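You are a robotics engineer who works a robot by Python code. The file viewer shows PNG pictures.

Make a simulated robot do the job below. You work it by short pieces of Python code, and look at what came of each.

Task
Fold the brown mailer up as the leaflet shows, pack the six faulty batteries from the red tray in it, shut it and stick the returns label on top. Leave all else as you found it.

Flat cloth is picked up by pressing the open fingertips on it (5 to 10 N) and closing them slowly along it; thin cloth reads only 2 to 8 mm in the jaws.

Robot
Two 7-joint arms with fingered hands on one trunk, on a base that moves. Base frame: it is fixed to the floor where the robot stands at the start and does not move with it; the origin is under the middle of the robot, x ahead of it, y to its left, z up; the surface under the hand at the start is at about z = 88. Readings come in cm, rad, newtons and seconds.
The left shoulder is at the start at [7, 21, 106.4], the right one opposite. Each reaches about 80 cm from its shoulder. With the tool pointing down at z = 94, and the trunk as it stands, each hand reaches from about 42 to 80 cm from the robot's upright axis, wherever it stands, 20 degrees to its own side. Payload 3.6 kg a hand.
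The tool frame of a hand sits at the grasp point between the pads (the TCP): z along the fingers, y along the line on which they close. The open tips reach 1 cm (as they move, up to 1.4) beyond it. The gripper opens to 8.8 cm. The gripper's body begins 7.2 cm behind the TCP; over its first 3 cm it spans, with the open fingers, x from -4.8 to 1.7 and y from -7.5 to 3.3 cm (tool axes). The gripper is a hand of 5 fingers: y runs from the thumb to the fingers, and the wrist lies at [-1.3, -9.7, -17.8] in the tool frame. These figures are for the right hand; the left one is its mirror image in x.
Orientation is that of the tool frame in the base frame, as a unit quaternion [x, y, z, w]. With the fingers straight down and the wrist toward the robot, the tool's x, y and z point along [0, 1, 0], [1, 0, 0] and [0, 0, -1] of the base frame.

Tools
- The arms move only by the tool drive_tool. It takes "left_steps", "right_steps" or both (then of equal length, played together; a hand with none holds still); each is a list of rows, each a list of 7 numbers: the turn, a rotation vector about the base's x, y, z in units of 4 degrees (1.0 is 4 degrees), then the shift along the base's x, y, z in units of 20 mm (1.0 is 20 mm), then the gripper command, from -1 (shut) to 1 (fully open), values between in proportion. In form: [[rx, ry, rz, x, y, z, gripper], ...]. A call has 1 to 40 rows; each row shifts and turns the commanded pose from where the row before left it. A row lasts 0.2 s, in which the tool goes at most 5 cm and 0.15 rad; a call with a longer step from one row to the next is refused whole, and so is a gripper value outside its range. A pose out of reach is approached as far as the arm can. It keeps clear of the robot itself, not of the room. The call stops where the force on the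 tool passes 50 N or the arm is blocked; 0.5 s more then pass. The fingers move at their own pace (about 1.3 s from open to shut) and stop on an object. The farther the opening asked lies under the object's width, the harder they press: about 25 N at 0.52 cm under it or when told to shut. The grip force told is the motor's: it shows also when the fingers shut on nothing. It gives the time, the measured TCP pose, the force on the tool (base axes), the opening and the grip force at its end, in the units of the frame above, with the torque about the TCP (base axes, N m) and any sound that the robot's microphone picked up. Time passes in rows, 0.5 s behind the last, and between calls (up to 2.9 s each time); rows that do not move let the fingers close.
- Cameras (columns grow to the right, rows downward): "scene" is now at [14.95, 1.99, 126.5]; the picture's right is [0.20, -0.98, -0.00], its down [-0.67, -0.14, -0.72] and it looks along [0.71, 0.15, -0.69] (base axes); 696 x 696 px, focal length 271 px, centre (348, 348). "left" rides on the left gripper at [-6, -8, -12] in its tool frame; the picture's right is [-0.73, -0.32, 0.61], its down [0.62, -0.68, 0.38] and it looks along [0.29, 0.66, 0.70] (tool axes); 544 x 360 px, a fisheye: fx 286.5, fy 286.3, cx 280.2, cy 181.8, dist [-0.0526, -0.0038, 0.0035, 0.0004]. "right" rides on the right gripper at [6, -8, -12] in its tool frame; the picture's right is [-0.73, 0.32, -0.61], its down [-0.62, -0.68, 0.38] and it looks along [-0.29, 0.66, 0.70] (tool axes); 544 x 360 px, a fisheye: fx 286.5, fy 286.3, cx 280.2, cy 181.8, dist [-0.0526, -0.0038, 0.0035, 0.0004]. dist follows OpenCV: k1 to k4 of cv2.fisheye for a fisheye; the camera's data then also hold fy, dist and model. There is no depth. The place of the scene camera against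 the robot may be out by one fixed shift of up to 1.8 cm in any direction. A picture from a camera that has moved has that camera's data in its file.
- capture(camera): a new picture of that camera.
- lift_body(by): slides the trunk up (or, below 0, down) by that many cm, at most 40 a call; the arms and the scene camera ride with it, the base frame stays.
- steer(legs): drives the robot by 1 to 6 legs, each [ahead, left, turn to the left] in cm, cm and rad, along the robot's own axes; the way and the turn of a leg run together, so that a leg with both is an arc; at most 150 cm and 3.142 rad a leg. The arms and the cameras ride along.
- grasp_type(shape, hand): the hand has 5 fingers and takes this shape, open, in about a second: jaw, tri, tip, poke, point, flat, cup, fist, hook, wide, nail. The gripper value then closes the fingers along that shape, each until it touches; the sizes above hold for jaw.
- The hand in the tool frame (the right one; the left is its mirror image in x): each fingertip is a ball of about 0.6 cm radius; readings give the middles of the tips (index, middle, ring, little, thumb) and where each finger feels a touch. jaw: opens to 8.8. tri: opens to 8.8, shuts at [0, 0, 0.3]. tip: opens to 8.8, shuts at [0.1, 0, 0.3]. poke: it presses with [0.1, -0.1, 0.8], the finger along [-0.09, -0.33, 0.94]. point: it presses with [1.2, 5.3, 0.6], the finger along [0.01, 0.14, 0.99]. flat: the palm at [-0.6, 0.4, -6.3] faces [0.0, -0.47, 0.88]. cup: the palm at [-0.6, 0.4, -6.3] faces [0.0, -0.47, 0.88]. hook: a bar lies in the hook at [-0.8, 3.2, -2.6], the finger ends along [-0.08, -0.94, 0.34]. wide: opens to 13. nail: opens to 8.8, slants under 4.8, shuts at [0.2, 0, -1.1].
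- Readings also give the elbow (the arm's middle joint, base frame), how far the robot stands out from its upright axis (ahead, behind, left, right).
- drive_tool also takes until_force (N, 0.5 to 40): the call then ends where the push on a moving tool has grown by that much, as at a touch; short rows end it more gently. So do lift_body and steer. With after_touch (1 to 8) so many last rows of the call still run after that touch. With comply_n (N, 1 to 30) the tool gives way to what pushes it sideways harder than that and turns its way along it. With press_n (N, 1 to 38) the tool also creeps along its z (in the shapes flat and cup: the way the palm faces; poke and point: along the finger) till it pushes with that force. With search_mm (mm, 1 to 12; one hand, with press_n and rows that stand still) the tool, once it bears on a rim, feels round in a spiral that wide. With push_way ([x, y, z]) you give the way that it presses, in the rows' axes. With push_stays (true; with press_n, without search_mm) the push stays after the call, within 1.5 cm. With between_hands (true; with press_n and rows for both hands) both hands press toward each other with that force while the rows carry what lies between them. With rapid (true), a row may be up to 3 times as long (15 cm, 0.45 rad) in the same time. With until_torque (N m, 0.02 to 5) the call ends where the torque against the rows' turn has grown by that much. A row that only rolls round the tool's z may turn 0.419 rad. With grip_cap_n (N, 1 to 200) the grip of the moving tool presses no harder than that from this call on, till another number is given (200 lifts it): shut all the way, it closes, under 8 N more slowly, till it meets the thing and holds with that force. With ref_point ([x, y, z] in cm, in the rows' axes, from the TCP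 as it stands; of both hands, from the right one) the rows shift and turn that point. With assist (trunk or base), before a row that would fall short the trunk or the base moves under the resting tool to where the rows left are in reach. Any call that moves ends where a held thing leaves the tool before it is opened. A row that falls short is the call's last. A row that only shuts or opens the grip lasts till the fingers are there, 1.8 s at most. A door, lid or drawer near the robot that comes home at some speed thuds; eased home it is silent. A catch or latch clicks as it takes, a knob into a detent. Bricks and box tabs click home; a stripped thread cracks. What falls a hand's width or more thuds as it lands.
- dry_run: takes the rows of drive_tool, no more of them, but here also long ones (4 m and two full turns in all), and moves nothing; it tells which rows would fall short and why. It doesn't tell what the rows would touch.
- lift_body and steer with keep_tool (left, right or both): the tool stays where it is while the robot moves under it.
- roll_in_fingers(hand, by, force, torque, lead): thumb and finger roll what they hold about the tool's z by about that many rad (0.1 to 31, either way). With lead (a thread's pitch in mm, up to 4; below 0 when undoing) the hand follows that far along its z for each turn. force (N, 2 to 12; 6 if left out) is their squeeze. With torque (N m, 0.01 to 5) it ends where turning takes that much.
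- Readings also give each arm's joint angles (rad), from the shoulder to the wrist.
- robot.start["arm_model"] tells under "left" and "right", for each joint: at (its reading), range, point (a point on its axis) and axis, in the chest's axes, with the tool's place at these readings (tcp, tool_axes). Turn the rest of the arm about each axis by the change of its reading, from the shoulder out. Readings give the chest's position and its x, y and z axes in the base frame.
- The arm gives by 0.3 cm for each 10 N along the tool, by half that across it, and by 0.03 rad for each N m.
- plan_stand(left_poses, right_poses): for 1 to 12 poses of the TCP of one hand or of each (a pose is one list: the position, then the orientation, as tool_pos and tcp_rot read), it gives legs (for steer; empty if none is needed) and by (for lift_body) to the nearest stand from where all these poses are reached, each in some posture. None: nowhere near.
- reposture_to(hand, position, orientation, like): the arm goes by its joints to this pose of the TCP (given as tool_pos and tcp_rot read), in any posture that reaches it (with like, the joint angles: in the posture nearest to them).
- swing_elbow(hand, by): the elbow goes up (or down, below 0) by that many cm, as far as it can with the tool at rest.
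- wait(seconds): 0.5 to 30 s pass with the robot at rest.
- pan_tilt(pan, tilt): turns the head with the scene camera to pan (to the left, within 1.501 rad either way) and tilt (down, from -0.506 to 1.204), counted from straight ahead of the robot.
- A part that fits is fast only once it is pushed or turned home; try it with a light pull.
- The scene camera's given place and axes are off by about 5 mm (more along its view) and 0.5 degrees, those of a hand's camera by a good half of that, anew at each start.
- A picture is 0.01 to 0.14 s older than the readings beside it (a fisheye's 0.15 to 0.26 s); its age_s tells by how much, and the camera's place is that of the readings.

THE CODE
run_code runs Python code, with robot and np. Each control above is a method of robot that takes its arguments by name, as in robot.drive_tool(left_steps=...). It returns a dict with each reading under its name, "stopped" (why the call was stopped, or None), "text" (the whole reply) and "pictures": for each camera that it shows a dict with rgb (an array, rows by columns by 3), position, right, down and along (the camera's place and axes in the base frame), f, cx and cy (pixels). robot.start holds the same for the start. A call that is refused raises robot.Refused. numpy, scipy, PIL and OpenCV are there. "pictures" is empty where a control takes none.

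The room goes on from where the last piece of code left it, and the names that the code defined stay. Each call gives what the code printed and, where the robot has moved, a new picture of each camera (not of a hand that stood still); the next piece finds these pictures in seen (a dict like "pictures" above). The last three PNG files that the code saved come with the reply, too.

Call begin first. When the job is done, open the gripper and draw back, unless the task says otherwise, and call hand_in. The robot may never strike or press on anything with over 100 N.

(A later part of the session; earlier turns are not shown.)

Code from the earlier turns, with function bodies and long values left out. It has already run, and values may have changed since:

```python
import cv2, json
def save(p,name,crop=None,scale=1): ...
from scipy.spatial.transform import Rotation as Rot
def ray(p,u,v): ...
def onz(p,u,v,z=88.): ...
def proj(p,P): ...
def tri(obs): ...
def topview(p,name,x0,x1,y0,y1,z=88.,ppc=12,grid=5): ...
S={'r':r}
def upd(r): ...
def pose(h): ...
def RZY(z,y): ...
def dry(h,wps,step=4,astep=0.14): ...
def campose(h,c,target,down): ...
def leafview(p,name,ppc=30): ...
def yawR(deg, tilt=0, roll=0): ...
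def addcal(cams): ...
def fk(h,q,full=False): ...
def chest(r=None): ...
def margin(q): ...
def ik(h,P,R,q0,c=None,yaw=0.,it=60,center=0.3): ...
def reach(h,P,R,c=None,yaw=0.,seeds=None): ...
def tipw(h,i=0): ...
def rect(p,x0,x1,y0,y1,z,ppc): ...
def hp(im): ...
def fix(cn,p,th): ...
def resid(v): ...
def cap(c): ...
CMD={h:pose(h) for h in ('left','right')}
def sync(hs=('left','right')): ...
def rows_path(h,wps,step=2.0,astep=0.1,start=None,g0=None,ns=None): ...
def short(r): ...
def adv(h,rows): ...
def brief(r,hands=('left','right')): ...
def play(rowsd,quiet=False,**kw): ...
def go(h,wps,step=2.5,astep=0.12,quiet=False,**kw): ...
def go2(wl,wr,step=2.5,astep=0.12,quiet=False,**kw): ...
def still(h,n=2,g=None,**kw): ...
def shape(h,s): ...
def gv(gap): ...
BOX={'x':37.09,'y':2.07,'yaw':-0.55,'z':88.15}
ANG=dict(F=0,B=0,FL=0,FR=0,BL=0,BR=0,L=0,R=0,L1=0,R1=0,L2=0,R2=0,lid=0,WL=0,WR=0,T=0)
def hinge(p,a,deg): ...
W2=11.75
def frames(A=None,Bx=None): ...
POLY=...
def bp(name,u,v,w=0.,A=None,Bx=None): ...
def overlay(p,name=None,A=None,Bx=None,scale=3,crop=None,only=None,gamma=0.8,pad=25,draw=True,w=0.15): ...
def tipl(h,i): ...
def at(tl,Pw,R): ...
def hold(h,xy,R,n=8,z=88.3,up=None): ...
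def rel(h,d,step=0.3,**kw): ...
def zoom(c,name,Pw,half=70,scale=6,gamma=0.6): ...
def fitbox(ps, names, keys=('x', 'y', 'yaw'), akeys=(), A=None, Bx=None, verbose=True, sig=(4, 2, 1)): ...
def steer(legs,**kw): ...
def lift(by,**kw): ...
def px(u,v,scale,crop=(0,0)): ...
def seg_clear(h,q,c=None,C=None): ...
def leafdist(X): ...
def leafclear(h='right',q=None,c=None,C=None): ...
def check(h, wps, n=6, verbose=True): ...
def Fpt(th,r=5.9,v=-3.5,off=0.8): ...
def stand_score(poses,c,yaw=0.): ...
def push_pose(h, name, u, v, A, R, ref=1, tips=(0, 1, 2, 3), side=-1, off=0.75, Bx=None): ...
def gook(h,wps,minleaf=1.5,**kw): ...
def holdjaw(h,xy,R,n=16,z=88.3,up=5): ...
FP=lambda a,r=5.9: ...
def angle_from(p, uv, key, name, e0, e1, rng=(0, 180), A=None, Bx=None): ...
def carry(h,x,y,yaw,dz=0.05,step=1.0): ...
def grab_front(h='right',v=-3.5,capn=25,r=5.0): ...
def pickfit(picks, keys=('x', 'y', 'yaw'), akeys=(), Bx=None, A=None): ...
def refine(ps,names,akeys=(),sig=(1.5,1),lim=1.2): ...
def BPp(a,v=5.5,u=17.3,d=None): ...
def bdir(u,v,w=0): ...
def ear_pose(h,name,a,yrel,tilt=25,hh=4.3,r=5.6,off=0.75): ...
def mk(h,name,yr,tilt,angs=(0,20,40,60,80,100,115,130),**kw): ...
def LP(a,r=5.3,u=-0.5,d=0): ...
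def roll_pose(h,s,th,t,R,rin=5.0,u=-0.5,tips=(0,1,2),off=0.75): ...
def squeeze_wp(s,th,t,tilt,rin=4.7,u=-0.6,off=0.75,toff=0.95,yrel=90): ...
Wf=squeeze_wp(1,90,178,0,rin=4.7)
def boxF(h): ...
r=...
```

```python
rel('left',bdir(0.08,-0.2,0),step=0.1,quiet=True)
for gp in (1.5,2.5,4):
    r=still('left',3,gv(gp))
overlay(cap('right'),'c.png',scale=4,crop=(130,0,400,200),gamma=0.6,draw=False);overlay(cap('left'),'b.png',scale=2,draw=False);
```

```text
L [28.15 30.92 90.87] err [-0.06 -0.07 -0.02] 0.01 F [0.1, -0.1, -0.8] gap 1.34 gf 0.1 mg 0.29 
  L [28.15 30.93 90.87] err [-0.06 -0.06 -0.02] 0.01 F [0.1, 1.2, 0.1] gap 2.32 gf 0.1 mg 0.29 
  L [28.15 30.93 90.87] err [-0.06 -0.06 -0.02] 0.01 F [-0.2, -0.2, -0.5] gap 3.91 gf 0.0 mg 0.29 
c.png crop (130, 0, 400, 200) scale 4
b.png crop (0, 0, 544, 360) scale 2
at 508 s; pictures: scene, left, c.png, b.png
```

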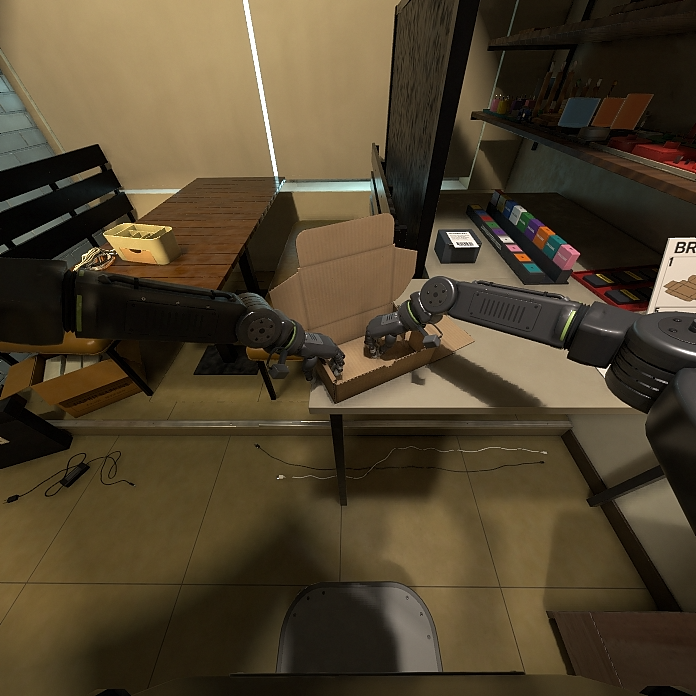

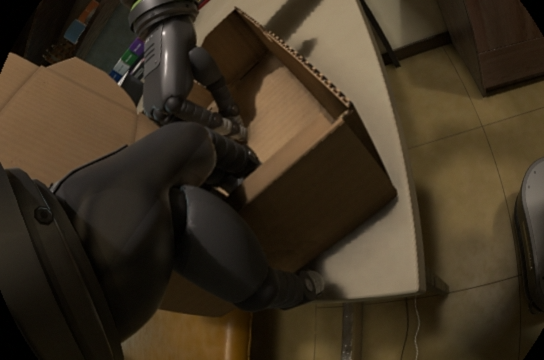

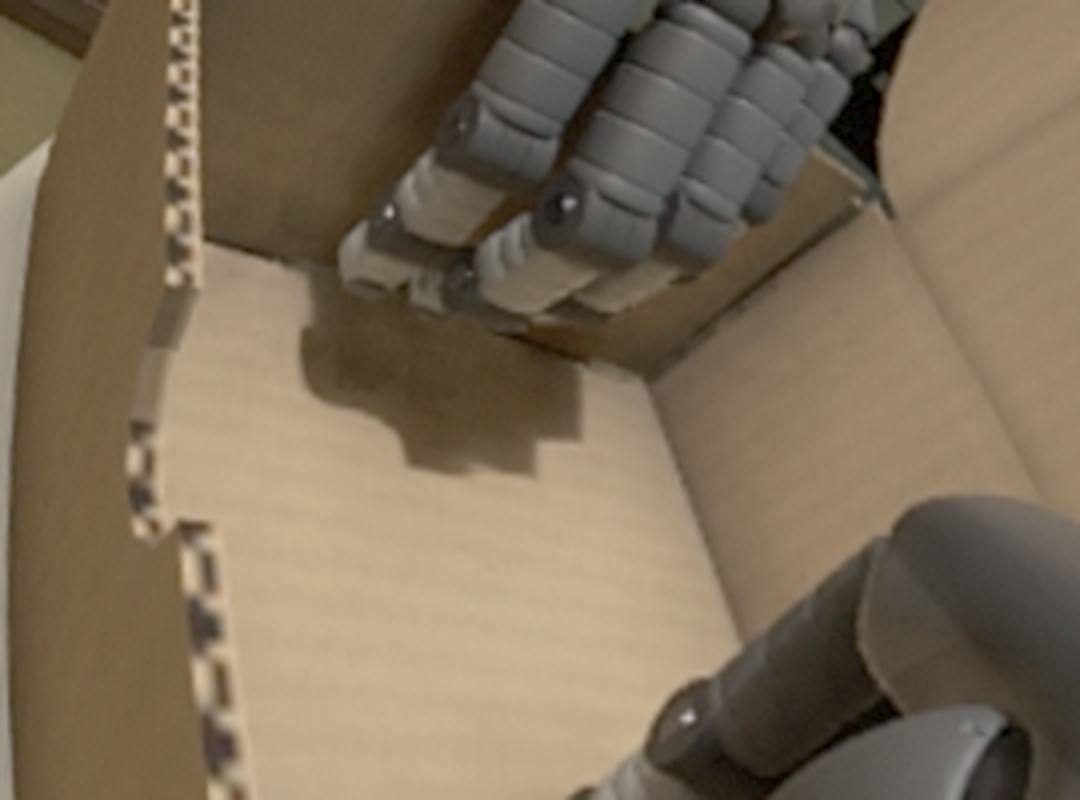

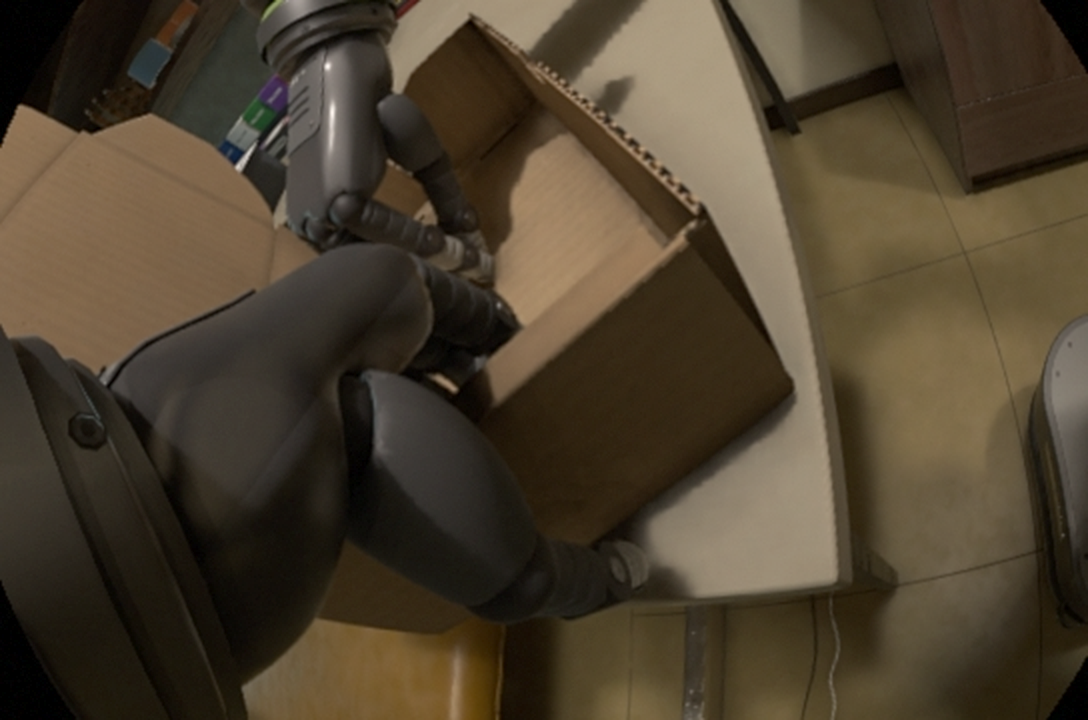

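```python
ANG.update(L=90,L1=90,L2=90,B=76,F=81)
rel('right',[0,0,2],step=1,quiet=True);sync(['right'])
gook('right',[(CMD['right'][0]+[0,0,10],None),([22,-4,104],yawR(55,8))])
ps=[cap('scene'),cap('right')]
refine(ps,['R','R2','WR','WL','T','lid','B','F'],akeys=('B','F'))
def carry_wp(h,x,y,yaw,dz=0.05):
    P,R=CMD[h];dR=Rot.from_euler('z',yaw-BOX['yaw'],degrees=True)
    return (np.array([x,y,0])+dR.apply(P-np.array([BOX['x'],BOX['y'],0]))+[0,0,dz],dR*R)
check('left',[carry_wp('left',33,19,y_) for y_ in (10,-5,-15,-25,-35)])
overlay(ps[0],'a.png',scale=3);overlay(ps[1],'b.png',scale=2);
```

```text
R [ 21.98  -4.22 104.02] err [-0.02 -0.22  0.02] 0.00 F [-0.1, -0.1, 0.7] gap 0.0 gf 7.5 mg 0.45 
fit {'x': 34.66, 'y': 21.34, 'yaw': 25.77} {'B': 84.0, 'F': 80.2} 1.796
left margin,leaf,err [(0.36, 55.1, 0.0), (0.43, 55.2, 0.0), (0.23, 55.7, 0.0), (0.01, 55.5, 0.0), (0.0, 55.0, 9.0)] elbow [ 14.75  44.49 114.53]
a.png crop (242, 189, 499, 429) scale 3
b.png crop (0, 0, 544, 360) scale 2
at 513 s; pictures: scene, right, a.png, b.png
```

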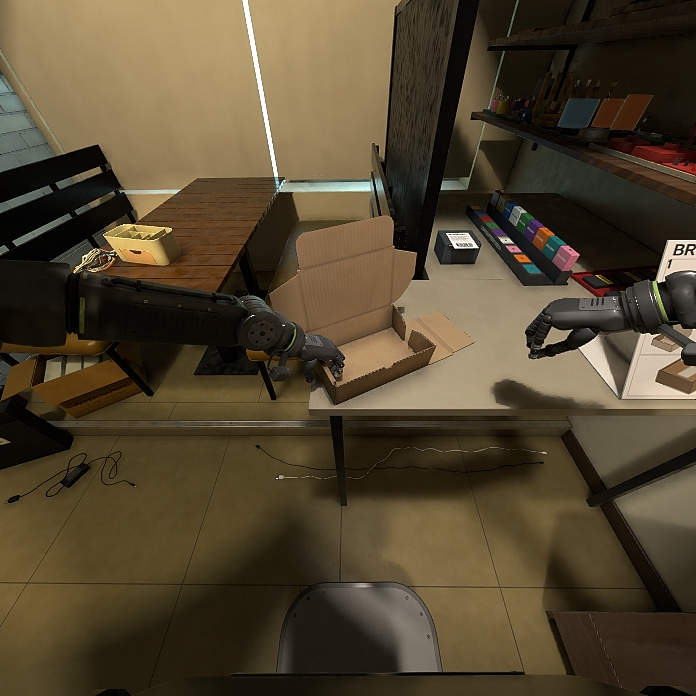

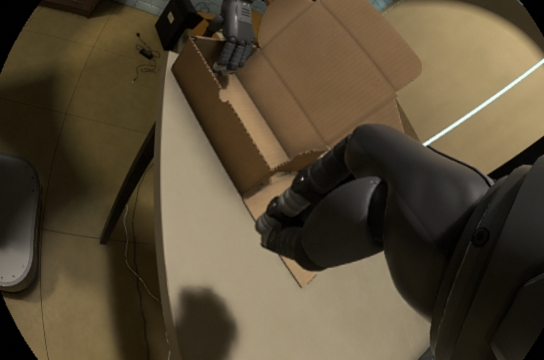

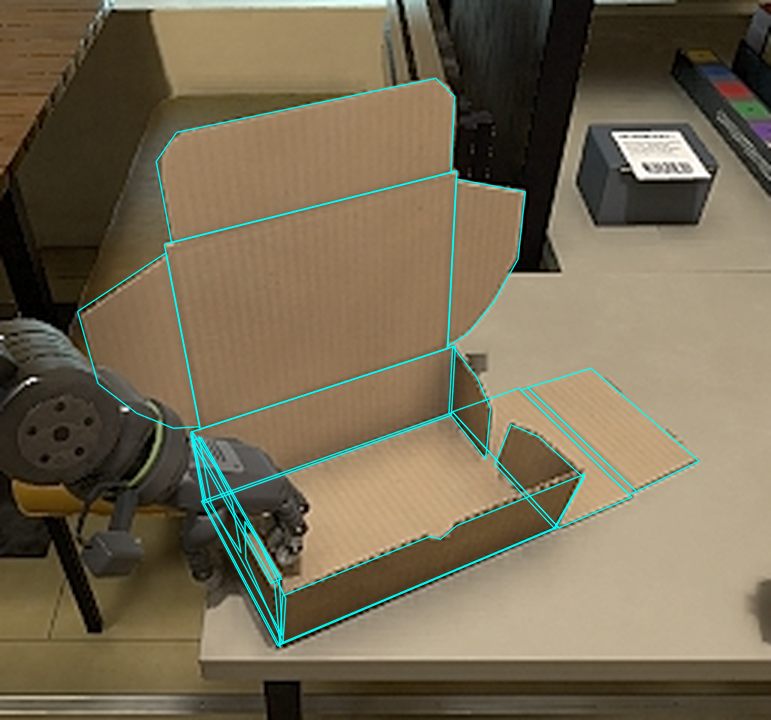

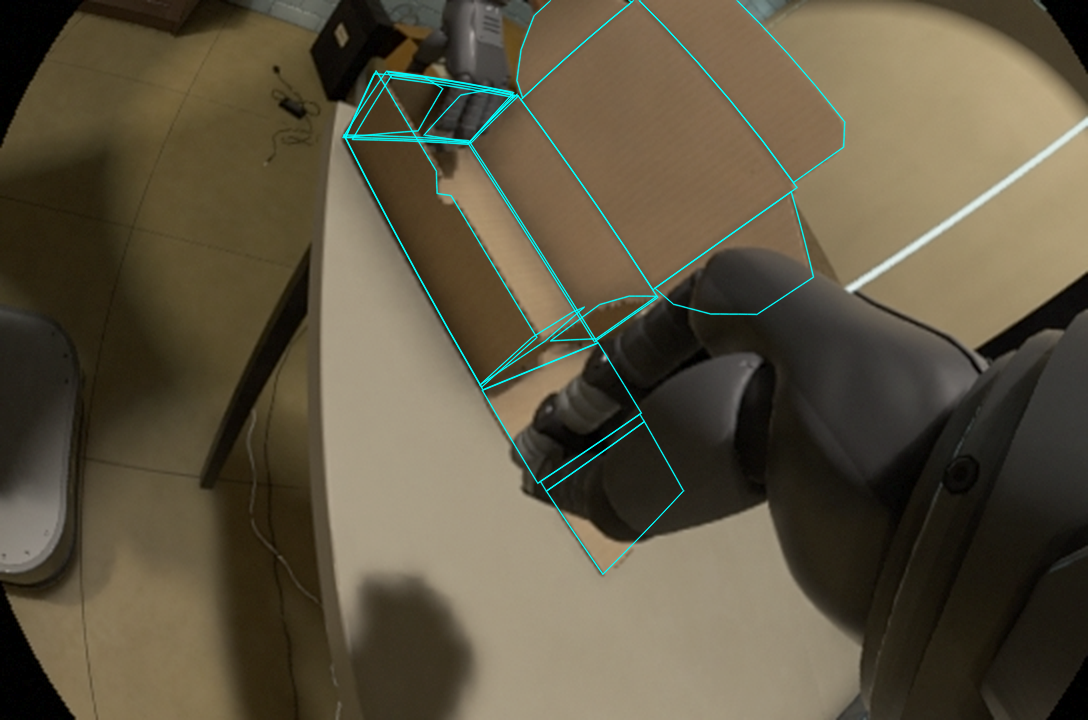

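```python
Wt=carry_wp('left',31.5,18,-33)
for c in [(-23,24,116),(-16,24,116),(-16,30,116),(-12,30,116),(-12,24,116)]: print(c,stand_score({'left':[CMD['left'],carry_wp('left',33,19,0),Wt]},c))
still('left',3,-1,grip_cap_n=20)
carry('left',33,19,5);carry('left',32,18.5,-14)
ps=[cap('scene'),cap('right')]
nb,_=fitbox(ps,['R','R2','WR','WL','T','lid','B','F'],sig=(3,2,1),Bx=dict(yaw=-9))
overlay(ps[0],'a.png',scale=3,Bx=nb);overlay(ps[1],'b.png',scale=2,Bx=nb);
```

```text
(-23, 24, 116) [-0.33]
(-16, 24, 116) [0.16]
(-16, 30, 116) [0.17]
(-12, 30, 116) [0.27]
(-12, 24, 116) [0.24]
  L [28.18 30.89 90.75] err [-0.03 -0.1  -0.14] 0.01 F [0.1, -0.6, 0.2] gap 0.18 gf 19.9 mg 0.28 ('touch', [[-0.66, 0.45, 0.37], [0.83, 0.31, 0.27], [2.33, 0.08, -0.03], None, [-0.06, -0.49, 0.34]])
  L [30.14 30.13 90.94] err [-0.25 -0.18 -0.  ] 0.00 F [-0.1, -0.1, -0.3] gap 0.13 gf 19.3 mg 0.63 ('touch', [[-0.99, 0.16, 0.33], [0.86, 0.17, 0.27], [2.24, 0.13, 0.05], [3.62, 0.22, -0.98], [0.1, -0.72, 0.27]])
  L [33.13 29.83 90.94] err [-0.09 -0.21 -0.05] 0.01 F [-0.7, -0.5, 0.1] gap 0.26 gf 19.8 mg 0.30 ('touch', [[-0.43, 0.44, 0.24], [0.89, 0.24, 0.3], [2.23, 0.03, -0.09], None, [0.07, -0.55, 0.28]])
fit {'x': 24.95, 'y': 21.84, 'yaw': -5.49} {} 1.243
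a.png crop (257, 217, 534, 460) scale 3
b.png crop (0, 0, 544, 360) scale 2
at 520 s; pictures: scene, left, a.png, b.png
```

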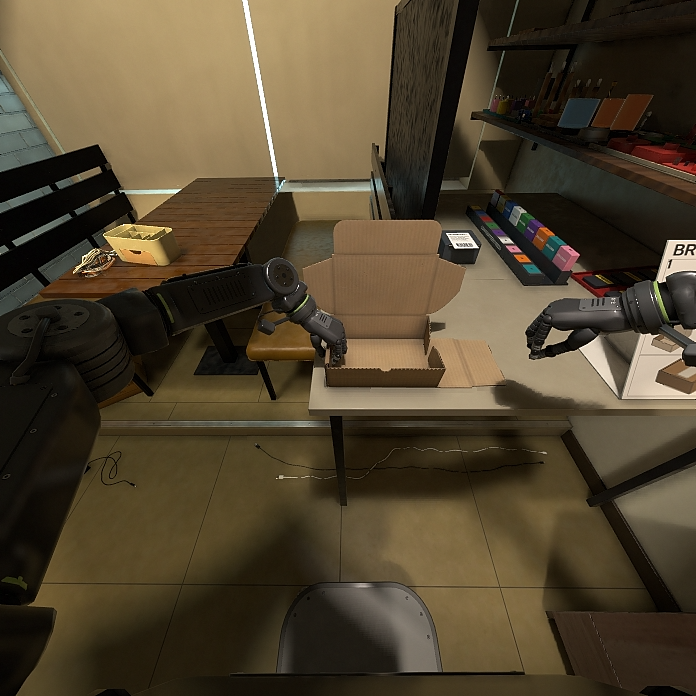

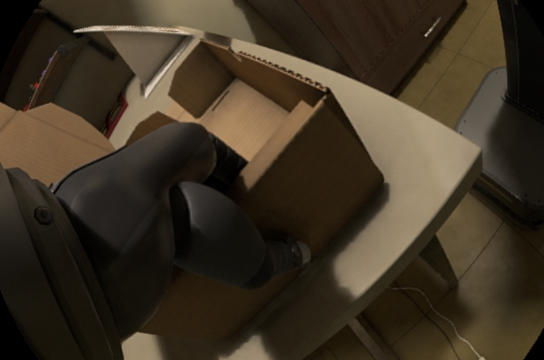

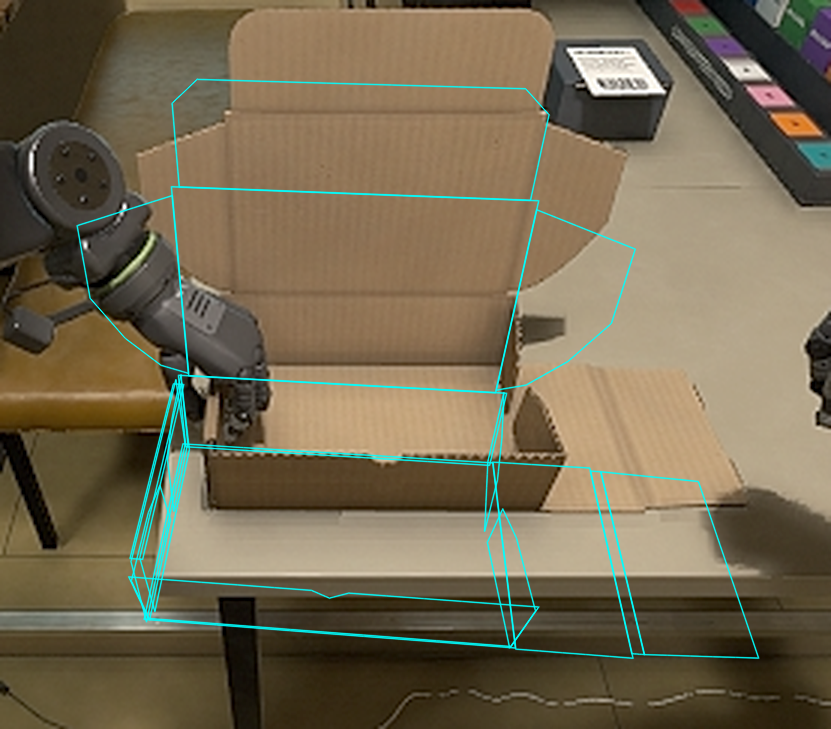

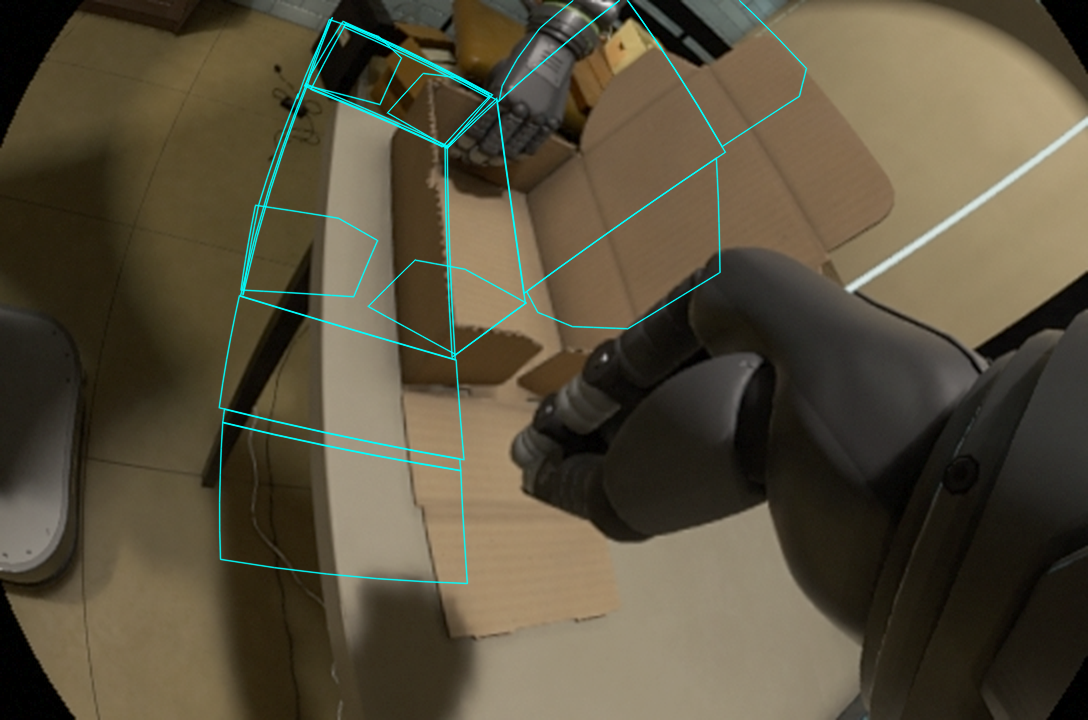

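```python
from scipy.ndimage import map_coordinates
def edgemap(p):
    g=p['rgb'].astype(np.float32);ch=np.log(g[...,0]+10)-np.log(g[...,2]+10);lg=np.log(g.mean(2)+10)
    cb=cv2.GaussianBlur(ch,(0,0),0.8);lb=cv2.GaussianBlur(lg,(0,0),0.8)
    brown=cv2.dilate(((cb>0.38)&(cb<1.0)).astype(np.uint8),np.ones((5,5)))
    e=np.minimum(np.hypot(cv2.Sobel(cb,cv2.CV_32F,1,0),cv2.Sobel(cb,cv2.CV_32F,0,1))/0.5,1)+np.clip((cv2.GaussianBlur(lg,(0,0),2.5)-cv2.GaussianBlur(lg,(0,0),0.7))/0.06,0,1)+np.minimum(np.hypot(cv2.Sobel(lb,cv2.CV_32F,1,0),cv2.Sobel(lb,cv2.CV_32F,0,1))/0.8,1)
    e=e*brown
    return cv2.GaussianBlur(e,(0,0),1.5)-cv2.GaussianBlur(e,(0,0),8)
def locate(ps,names,dx=3,dy=3,dyaw=15,Bx=None,akeys=()):
    Bx={**BOX,**(Bx or {})};T=frames(None,dict(x=0,y=0,yaw=0));P=[]
    for k in names:
        pl=np.array(POLY[k]+[POLY[k][0]])
        L=np.vstack([np.linspace(a,b,max(2,int(np.linalg.norm(b-a)/1.0)),endpoint=False) for a,b in zip(pl[:-1],pl[1:])])
        P.append((T[k]@np.c_[L,np.full(len(L),0.1),np.ones(len(L))].T).T[:,:3])
    P=np.vstack(P);E=[edgemap(p) for p in ps];best=(-9,None)
    off=np.array([[x,y,0] for x in Bx['x']+np.arange(-dx,dx+.1,0.5) for y in Bx['y']+np.arange(-dy,dy+.1,0.5)])
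    for yw in Bx['yaw']+np.arange(-dyaw,dyaw+.1,1.5):
        Q=(Rot.from_euler('z',yw,degrees=True).apply(P)[None]+off[:,None]).reshape(-1,3);s=0
        for p,e in zip(ps,E):
            uv=proj(p,Q);s=s+map_coordinates(e,[uv[:,1],uv[:,0]],order=1).reshape(len(off),-1).mean(1)
        i=s.argmax()
        if s[i]>best[0]: best=(s[i],dict(x=float(off[i,0]),y=float(off[i,1]),yaw=float(yw)))
    BOX.update(best[1]);print('grid',best);refine(ps,names,akeys=akeys,sig=(1,),lim=0.8)
VIS=['R','R2','WR','WL','T','lid','B','F']
locate(ps,VIS,Bx=dict(x=34,y=18.5,yaw=-2))
overlay(ps[0],'a.png',scale=3);
steer([[4,0,0]],keep_tool='both')
grab_front('right',v=-6,capn=15)
wl=carry_wp('left',31.5,18,-30);wr=carry_wp('right',31.5,18,-30)
wl=(wl[0],yawR(-112));check('left',[wl]);check('right',[wr])
```

```text
grid (np.float32(0.987037), {'x': 34.5, 'y': 18.0, 'yaw': -0.5})
fit {'x': 34.74, 'y': 18.34, 'yaw': -1.2} {} 1.757
a.png crop (276, 194, 530, 411) scale 3
steer None [-19.41, 24.58, -0.005] [-18.94, 24.02, 116.18]
  R [26.75 12.53 93.05] err [ 0.16  0.02 -0.03] 0.00 F [0.1, 0.6, 0.2] gap 0.02 gf 15.3 mg 0.17 ('touch', [[0.5, -0.4, 0.26], [-0.99, -0.45, 0.34], [-2.36, -0.46, 0.12], None, [-0.01, -0.68, 0.09]])
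left margin,leaf,err [(0.23, 54.3, 0.0)] elbow [ 17.24  54.43 114.7 ]
right margin,leaf,err [(0.04, 24.3, 0.0)] elbow [ 14.65  -1.7  129.79]
at 529 s; pictures: scene, right, a.png
```

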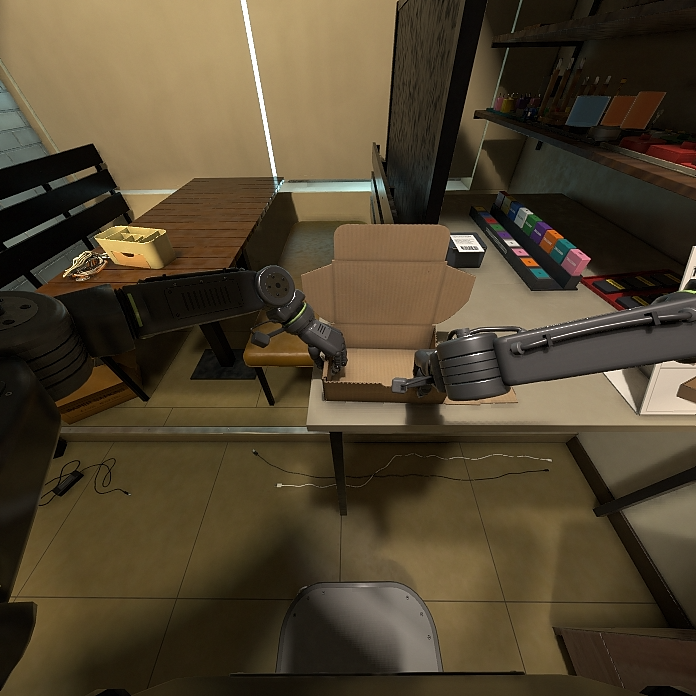

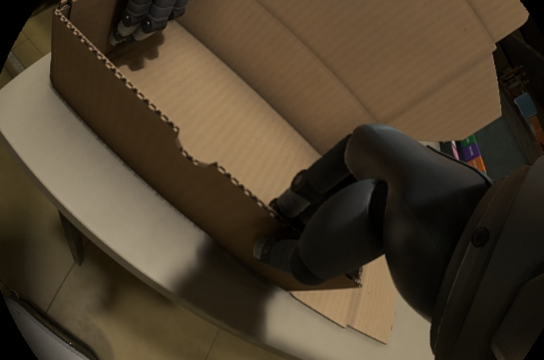

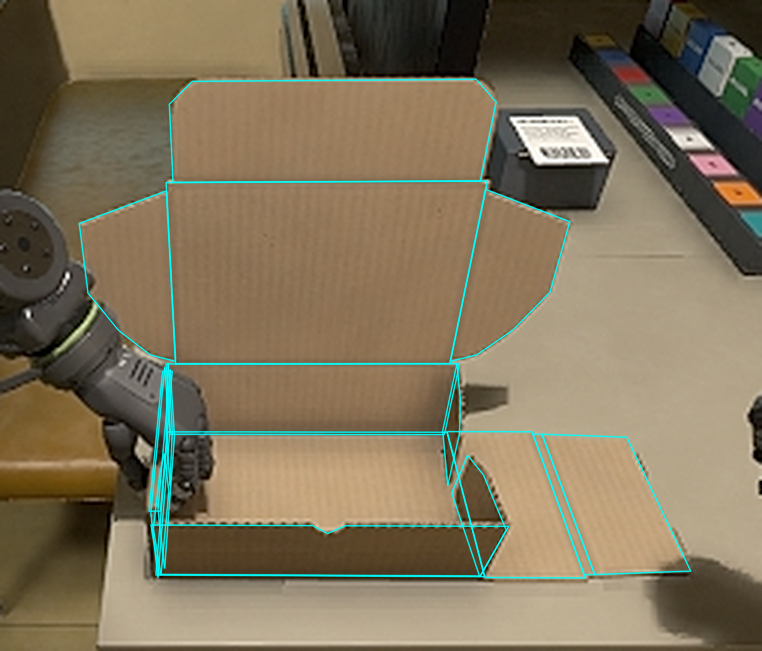

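```python
m1=carry_wp('left',33,18.2,-15);m2=carry_wp('right',33,18.2,-15)
r=go2([(m1[0],yawR(-108)),wl],[(m2[0],yawR(-10)),(wr[0],yawR(-18))],step=0.7,astep=0.05)
BOX.update(x=31.5,y=18,yaw=-30)
play({'left':[[0]*6+[gv(3.5)]]*3,'right':[[0]*6+[gv(4.5)]]*3},quiet=True)
go2([(CMD['left'][0]+[0,0,8],None),(CMD['left'][0]+[-5,0,14],yawR(-75,5))],[(CMD['right'][0]+[0,0,6],None),([24,2,104],yawR(30,5))],step=2)
upd(robot.pan_tilt(pan=-0.1,tilt=0.8))
ps=[cap('scene'),cap('left'),cap('right')]
locate(ps,VIS,dx=2,dy=2,dyaw=9,akeys=('B','F'))
overlay(ps[0],'a.png',scale=3);overlay(ps[1],'b.png',scale=2);overlay(ps[2],'c.png',scale=2);
```

```text
L [35.45 29.06 90.94] err [-0.08  0.08  0.  ] 0.01 F [-3.9, 0.4, -0.4] gap 0.04 gf 20.2 mg 0.22 ('touch', [[-0.55, 0.08, 0.19], [0.83, 0.14, 0.32], [2.4, 0.36, 0.18], [3.44, 0.59, -0.99], [0.22, -0.78, 0.32]])
  R [21.81 16.97 93.13] err [0.26 0.15 0.  ] 0.00 F [3.4, -1.0, 0.8] gap 0.02 gf 14.5 mg 0.08 ('touch', [[0.38, -0.19, 0.3], [-0.83, -0.39, 0.24], None, None, [-0.01, -0.6, 0.05]])
  L [ 30.72  29.12 105.11] err [0.19 0.14 0.17] 0.01 F [0.2, -0.4, -0.8] gap 3.54 gf 0.1 mg 0.64 
  R [ 24.34   2.1  103.97] err [ 0.34  0.1  -0.03] 0.00 F [0.0, 0.6, -0.1] gap 4.44 gf 0.0 mg 0.17 
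grid (np.float32(1.1174777), {'x': 31.5, 'y': 19.0, 'yaw': -31.5})
fit {'x': 31.55, 'y': 19.1, 'yaw': -31.3} {'B': 83.5, 'F': 79.0} 2.433
a.png crop (260, 200, 517, 488) scale 3
b.png crop (0, 0, 544, 360) scale 2
c.png crop (0, 0, 544, 360) scale 2
at 538 s; pictures: scene, right, left, a.png, b.png, c.png
```

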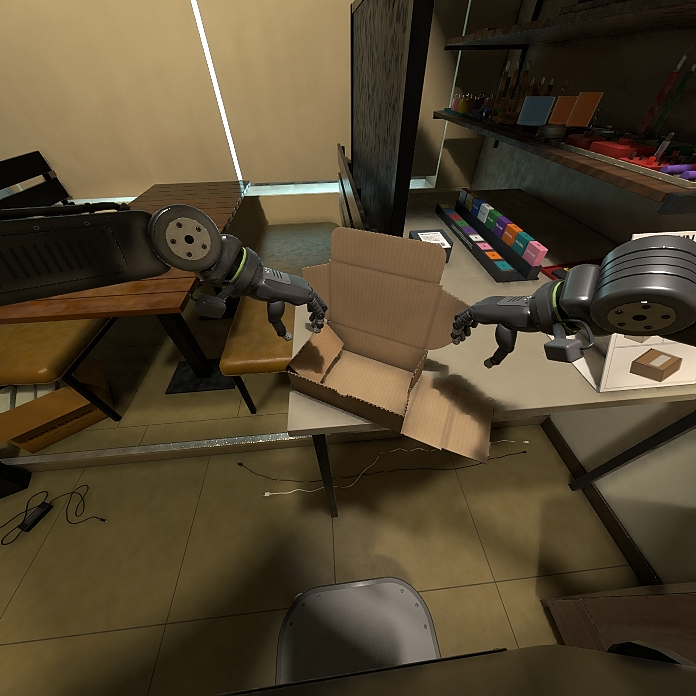

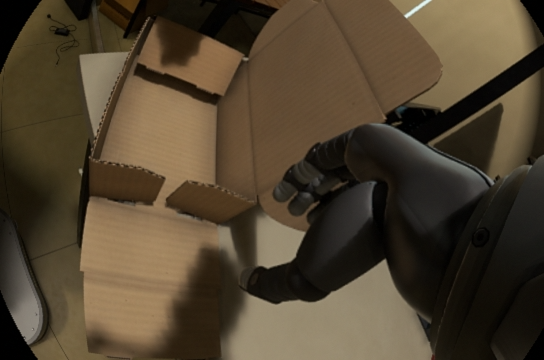

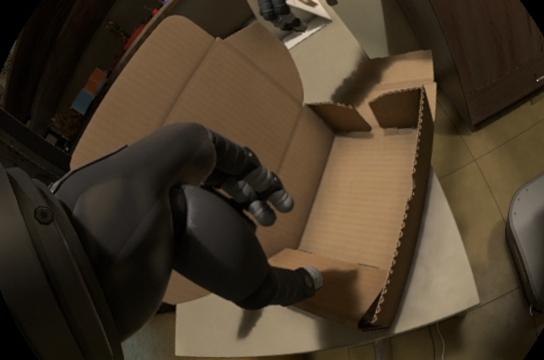

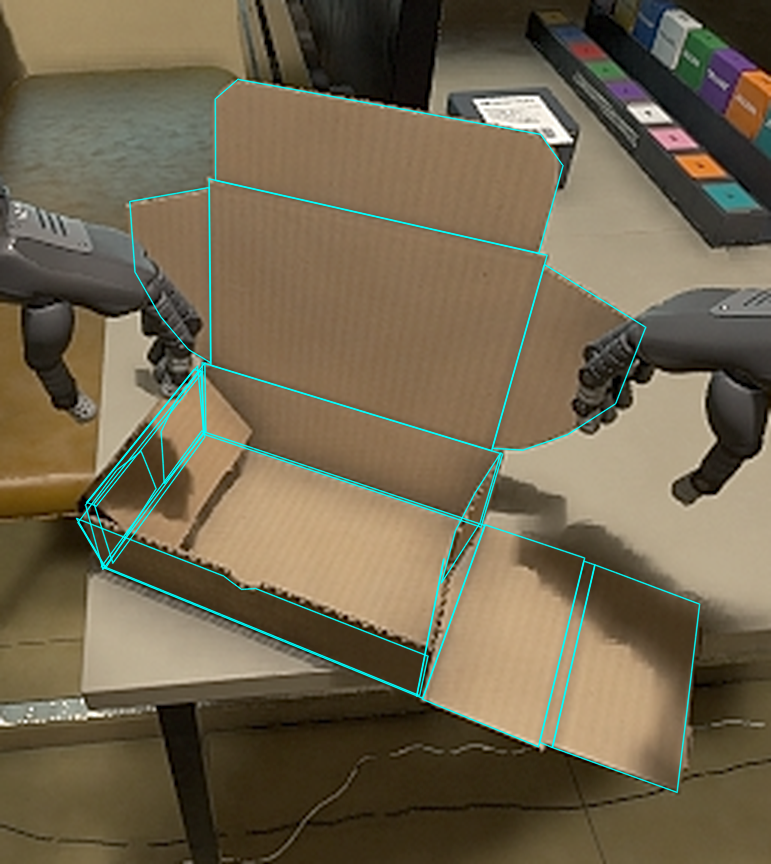

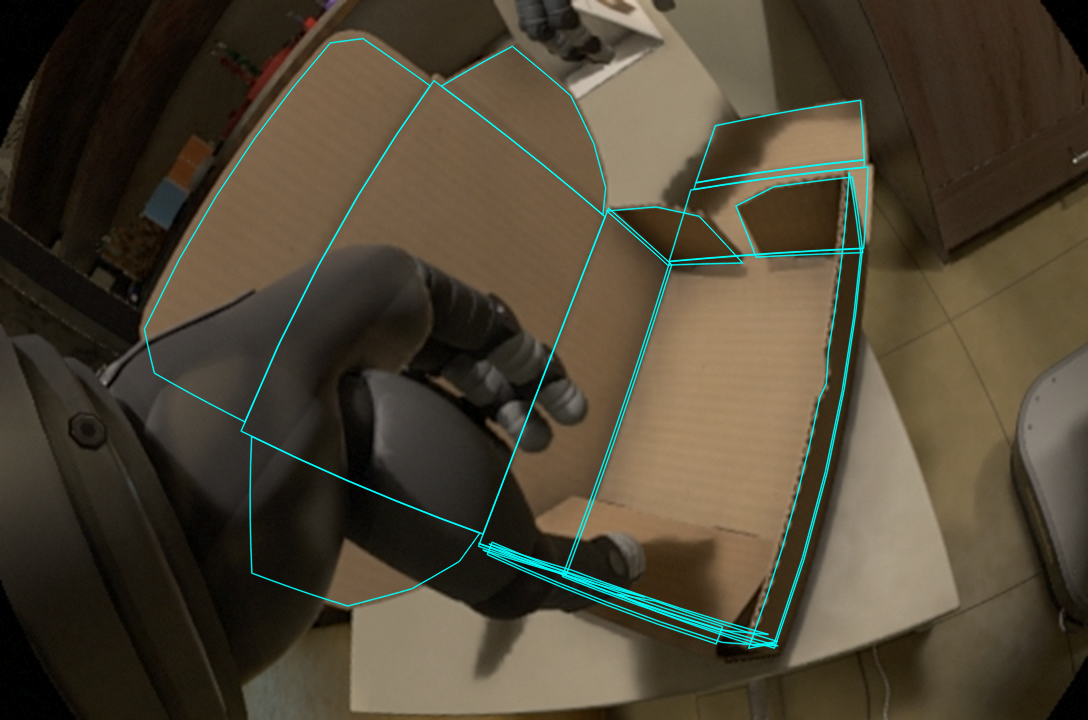

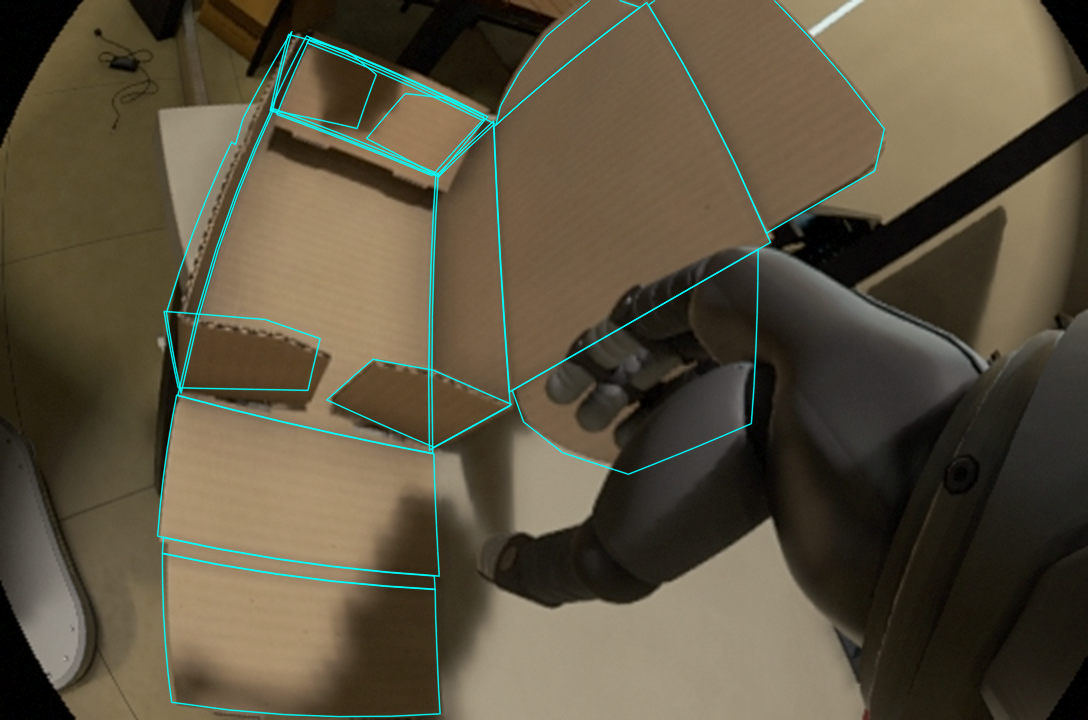

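```python
STD=('clock','left_','right_','trunk travel','robot x','stands out','chest ','head pan','left joints','right joints','stopped in row')
def upd(r):
    if 'left_tool_pos' in r: S['r']=r
    for l in r.get('text','').split('\n'):
        if l.strip() and (not l.startswith(STD) or 'click' in l or 'sound' in l or 'heard' in l): print('   >>',l)
    return r
ANG.update(L=84,L1=70,L2=70,FR=92,BR=94,F=83)
by=BOX['yaw'];Rr=yawR(by+88,10)
shape('right','flat');still('right',1,quiet=True)
def RP(a,r=5.3,u=-0.5): return push_pose('right','R',u,-(W2+r),{'R':a},Rr,ref=1,tips=(0,1,2),off=0.75)
Rh=yawR(by-35,5);ph=bp('base',0,0.5)+[0,0,1]
L=[(RP(0,17.3,-2.5)+[0,0,10],Rr),(RP(0,17.3,-2.5)+[0,0,-2.5],Rr),(RP(30,8),Rr),(RP(90),Rr),roll_pose('right',-1,90,118,yawR(by+88,-16)),squeeze_wp(-1,65,72,35)[:2],squeeze_wp(-1,90,178,0)[:2]]
print([x[0] for x in L[:2]])
for c in [(-24,10,116),(-28,10,116),(-28,4,116),(-24,4,116),(-28,16,116),(-28,10,110),(-32,10,114)]:
    print(c,stand_score({'right':L,'left':[(ph,Rh)]},c))
```

```text
[array([  8.89, -11.  ,  93.98]), array([  8.89, -11.  ,  81.48])]
(-24, 10, 116) [0.0, 17, 0.72]
(-28, 10, 116) [0.13, 17, 0.65]
(-28, 4, 116) [0.06, 17, 0.59]
(-24, 4, 116) [-0.2, 17, 0.67]
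(-28, 16, 116) [0.24, 17, 0.69]
(-28, 10, 110) [0.1, 17, 0.58]
(-32, 10, 114) [0.25, 17, 0.54]
at 540 s; pictures: scene, right
```

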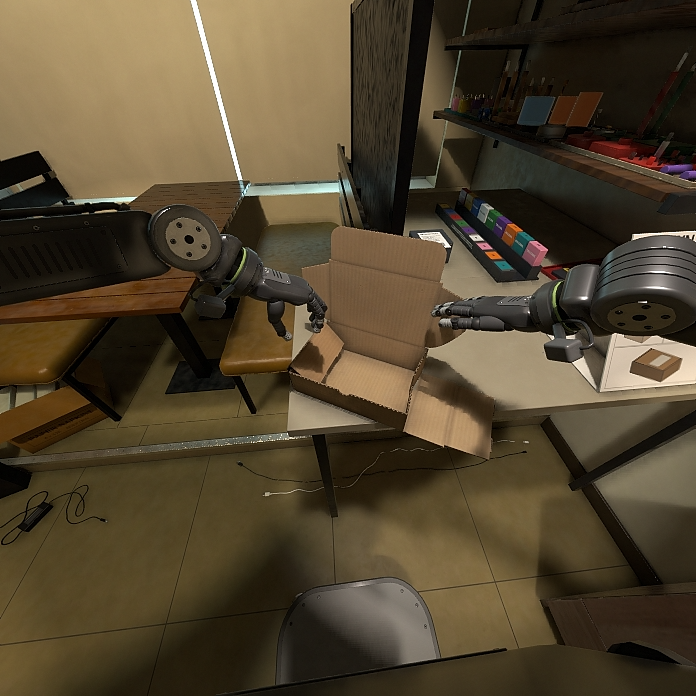

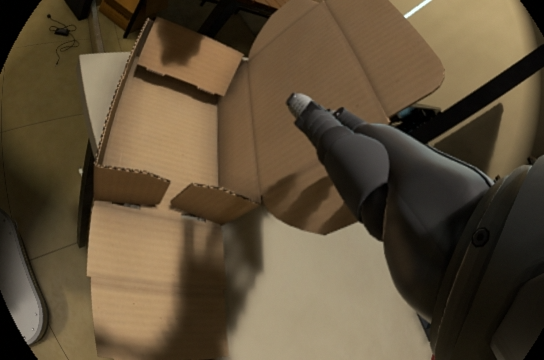

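```python
steer([[-12,-9,0]])
upd(robot.pan_tilt(pan=0.0,tilt=0.75))
gook('left',[([22,26,106],yawR(-60,5),-1)],quiet=True);still('left',1,-1,grip_cap_n=8,quiet=True)
ps=[cap('scene'),cap('left'),cap('right')]
locate(ps,VIS,dx=2,dy=2,dyaw=6,akeys=('B','F'))
by=BOX['yaw'];Rr=yawR(by+88,10);Rh=yawR(by-35,5);ph=bp('base',0,0)+[0,0,1]
gook('left',[(ph+[0,0,12],Rh),(ph+[0,0,0.8],Rh)],step=1.8,quiet=True)
still('left',6,press_n=15,push_stays=True,push_way=[0,0,-1])
gook('right',[(RP(0,17.3,-2.5)+[0,0,10],Rr),(RP(0,17.3,-2.5)+[0,0,-2.5],Rr),(RP(0,13,-2.5)+[0,0,-2.5],Rr)],step=2.2)
print([tipw('right',i) for i in range(5)])
overlay(cap('scene'),'a.png',scale=3);overlay(cap('left'),'b.png',scale=2);
```

```text
steer None [-31.01, 15.48, -0.002] [-30.94, 15.03, 115.64]
grid (np.float32(1.2037998), {'x': 31.55, 'y': 18.6, 'yaw': -29.8})
fit {'x': 31.69, 'y': 18.8, 'yaw': -29.82} {'B': 83.3, 'F': 79.7} 2.408
  L [31.97 18.94 89.26] err [0. 0. 0.] 0.00 F [-2.3, 4.4, 14.9] gap 0.0 gf 8.0 mg 0.68 ('touch', [None, None, None, None, [-0.03, -0.42, 0.73]])
  R [12.   -7.98 81.27] err [ 0.05  0.17 -0.21] 0.00 F [0.9, -0.6, 0.4] gap 8.07 gf 0.1 mg 0.33 
[array([15.12, -1.03, 84.68]), array([17.26, -1.26, 84.34]), array([18.26, -3.07, 84.21]), array([18.94, -5.59, 85.33]), array([11.14, -2.76, 86.03])]
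a.png crop (249, 191, 482, 448) scale 3
b.png crop (0, 0, 544, 360) scale 2
at 555 s; pictures: scene, right, left, a.png, b.png
```

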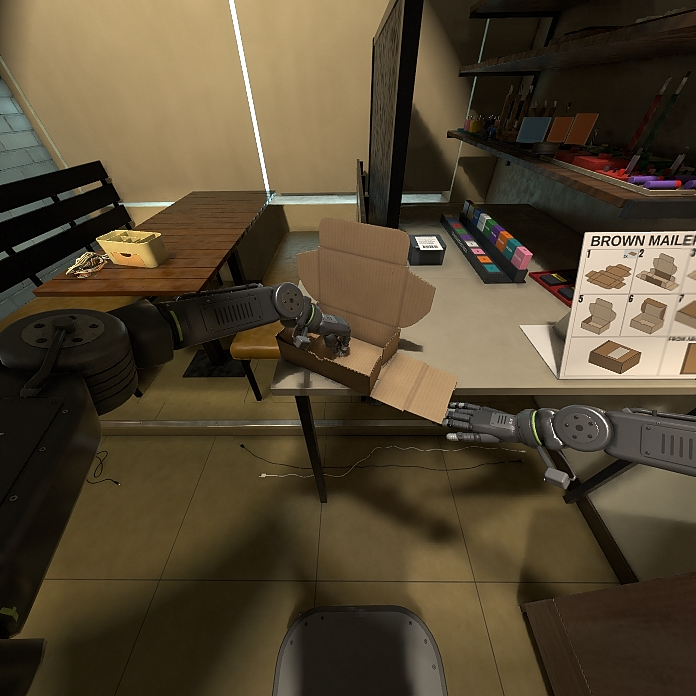

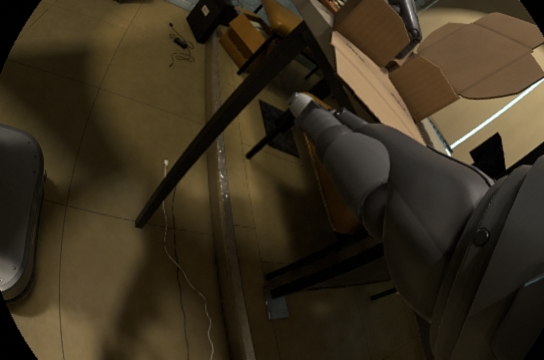

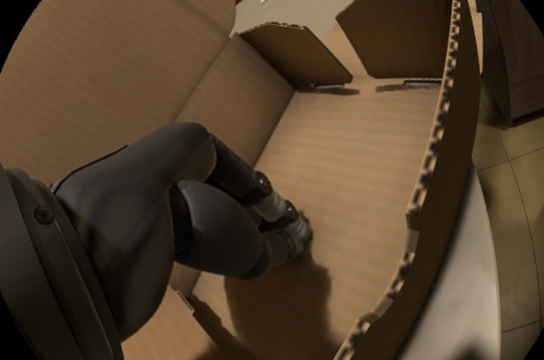

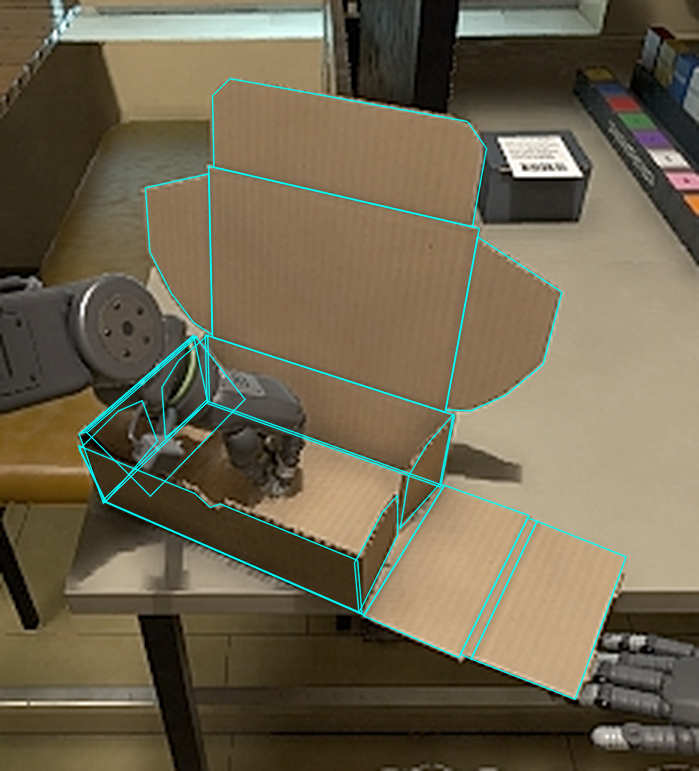

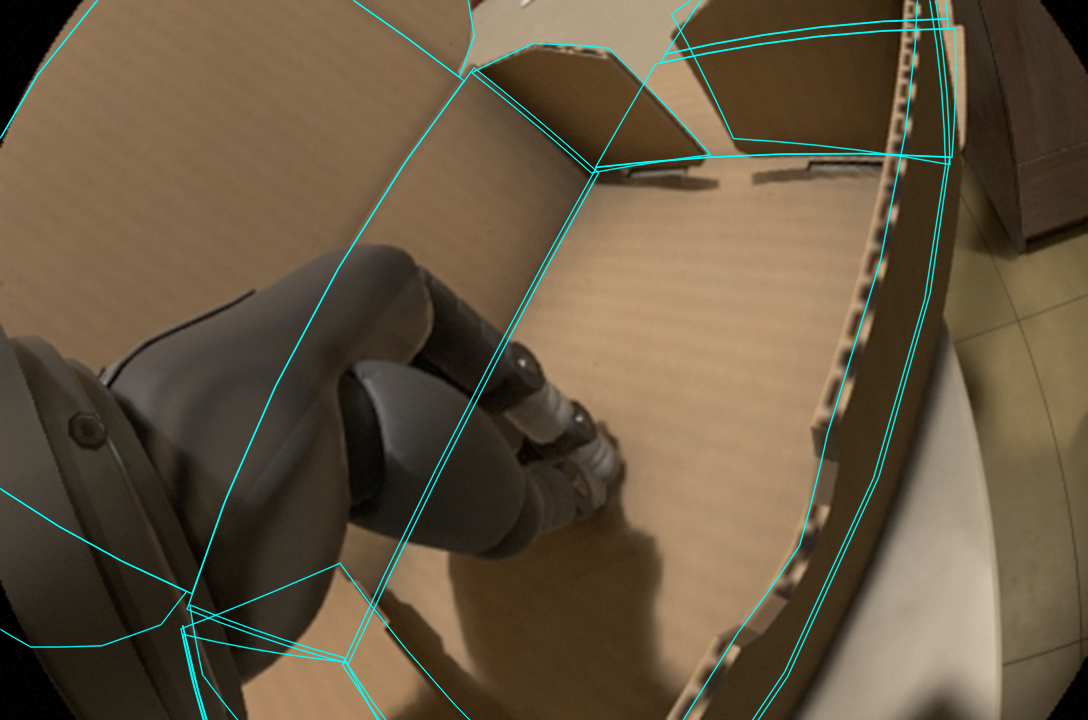

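```python
rel('left',[0,0,1.3],step=1,quiet=True);sync(['left'])
gook('left',[(bp('base',0,1.4)+[0,0,1.8],Rh)],quiet=True)
still('left',5,press_n=15,push_stays=True,push_way=[0,0,-1])
gook('right',[(RP(a,r_,u_),Rr) for a,r_,u_ in ((0,13,-2.5),(10,12.5,-2.2),(20,11,-1.5),(32,8.5,-1),(45,6.5,-0.7),(60,5.6,-0.7),(72,5.6,-0.7),(82,5.6,-0.7))],step=0.9)
gook('right',[(RP(89,5.6,-0.7),Rr)],step=0.4)
overlay(cap('left'),'b.png',scale=2,A={'R':89})
```

```text
L [32.49 20.   89.35] err [0. 0. 0.] 0.00 F [-2.0, 1.8, 18.0] gap 0.0 gf 8.1 mg 0.69 ('touch', [None, [0.53, 0.02, 0.63], None, None, [-0.08, -0.25, 0.67]])
  R [19.26  1.06 90.31] err [ 0.04  0.15 -0.2 ] 0.00 F [-1.0, -1.6, -1.1] gap 0.02 gf 0.1 mg 0.46 ('touch', [None, [-0.56, 9.7, -1.92], None, None, None])
  R [19.61  1.44 90.21] err [ 0.13  0.1  -0.01] 0.00 F [-1.4, -1.6, 1.0] gap 0.02 gf 0.1 mg 0.46 ('touch', [None, [-0.59, 9.68, -1.78], None, None, None])
b.png crop (0, 0, 544, 360) scale 2
at 564 s; pictures: scene, right, left, b.png
```

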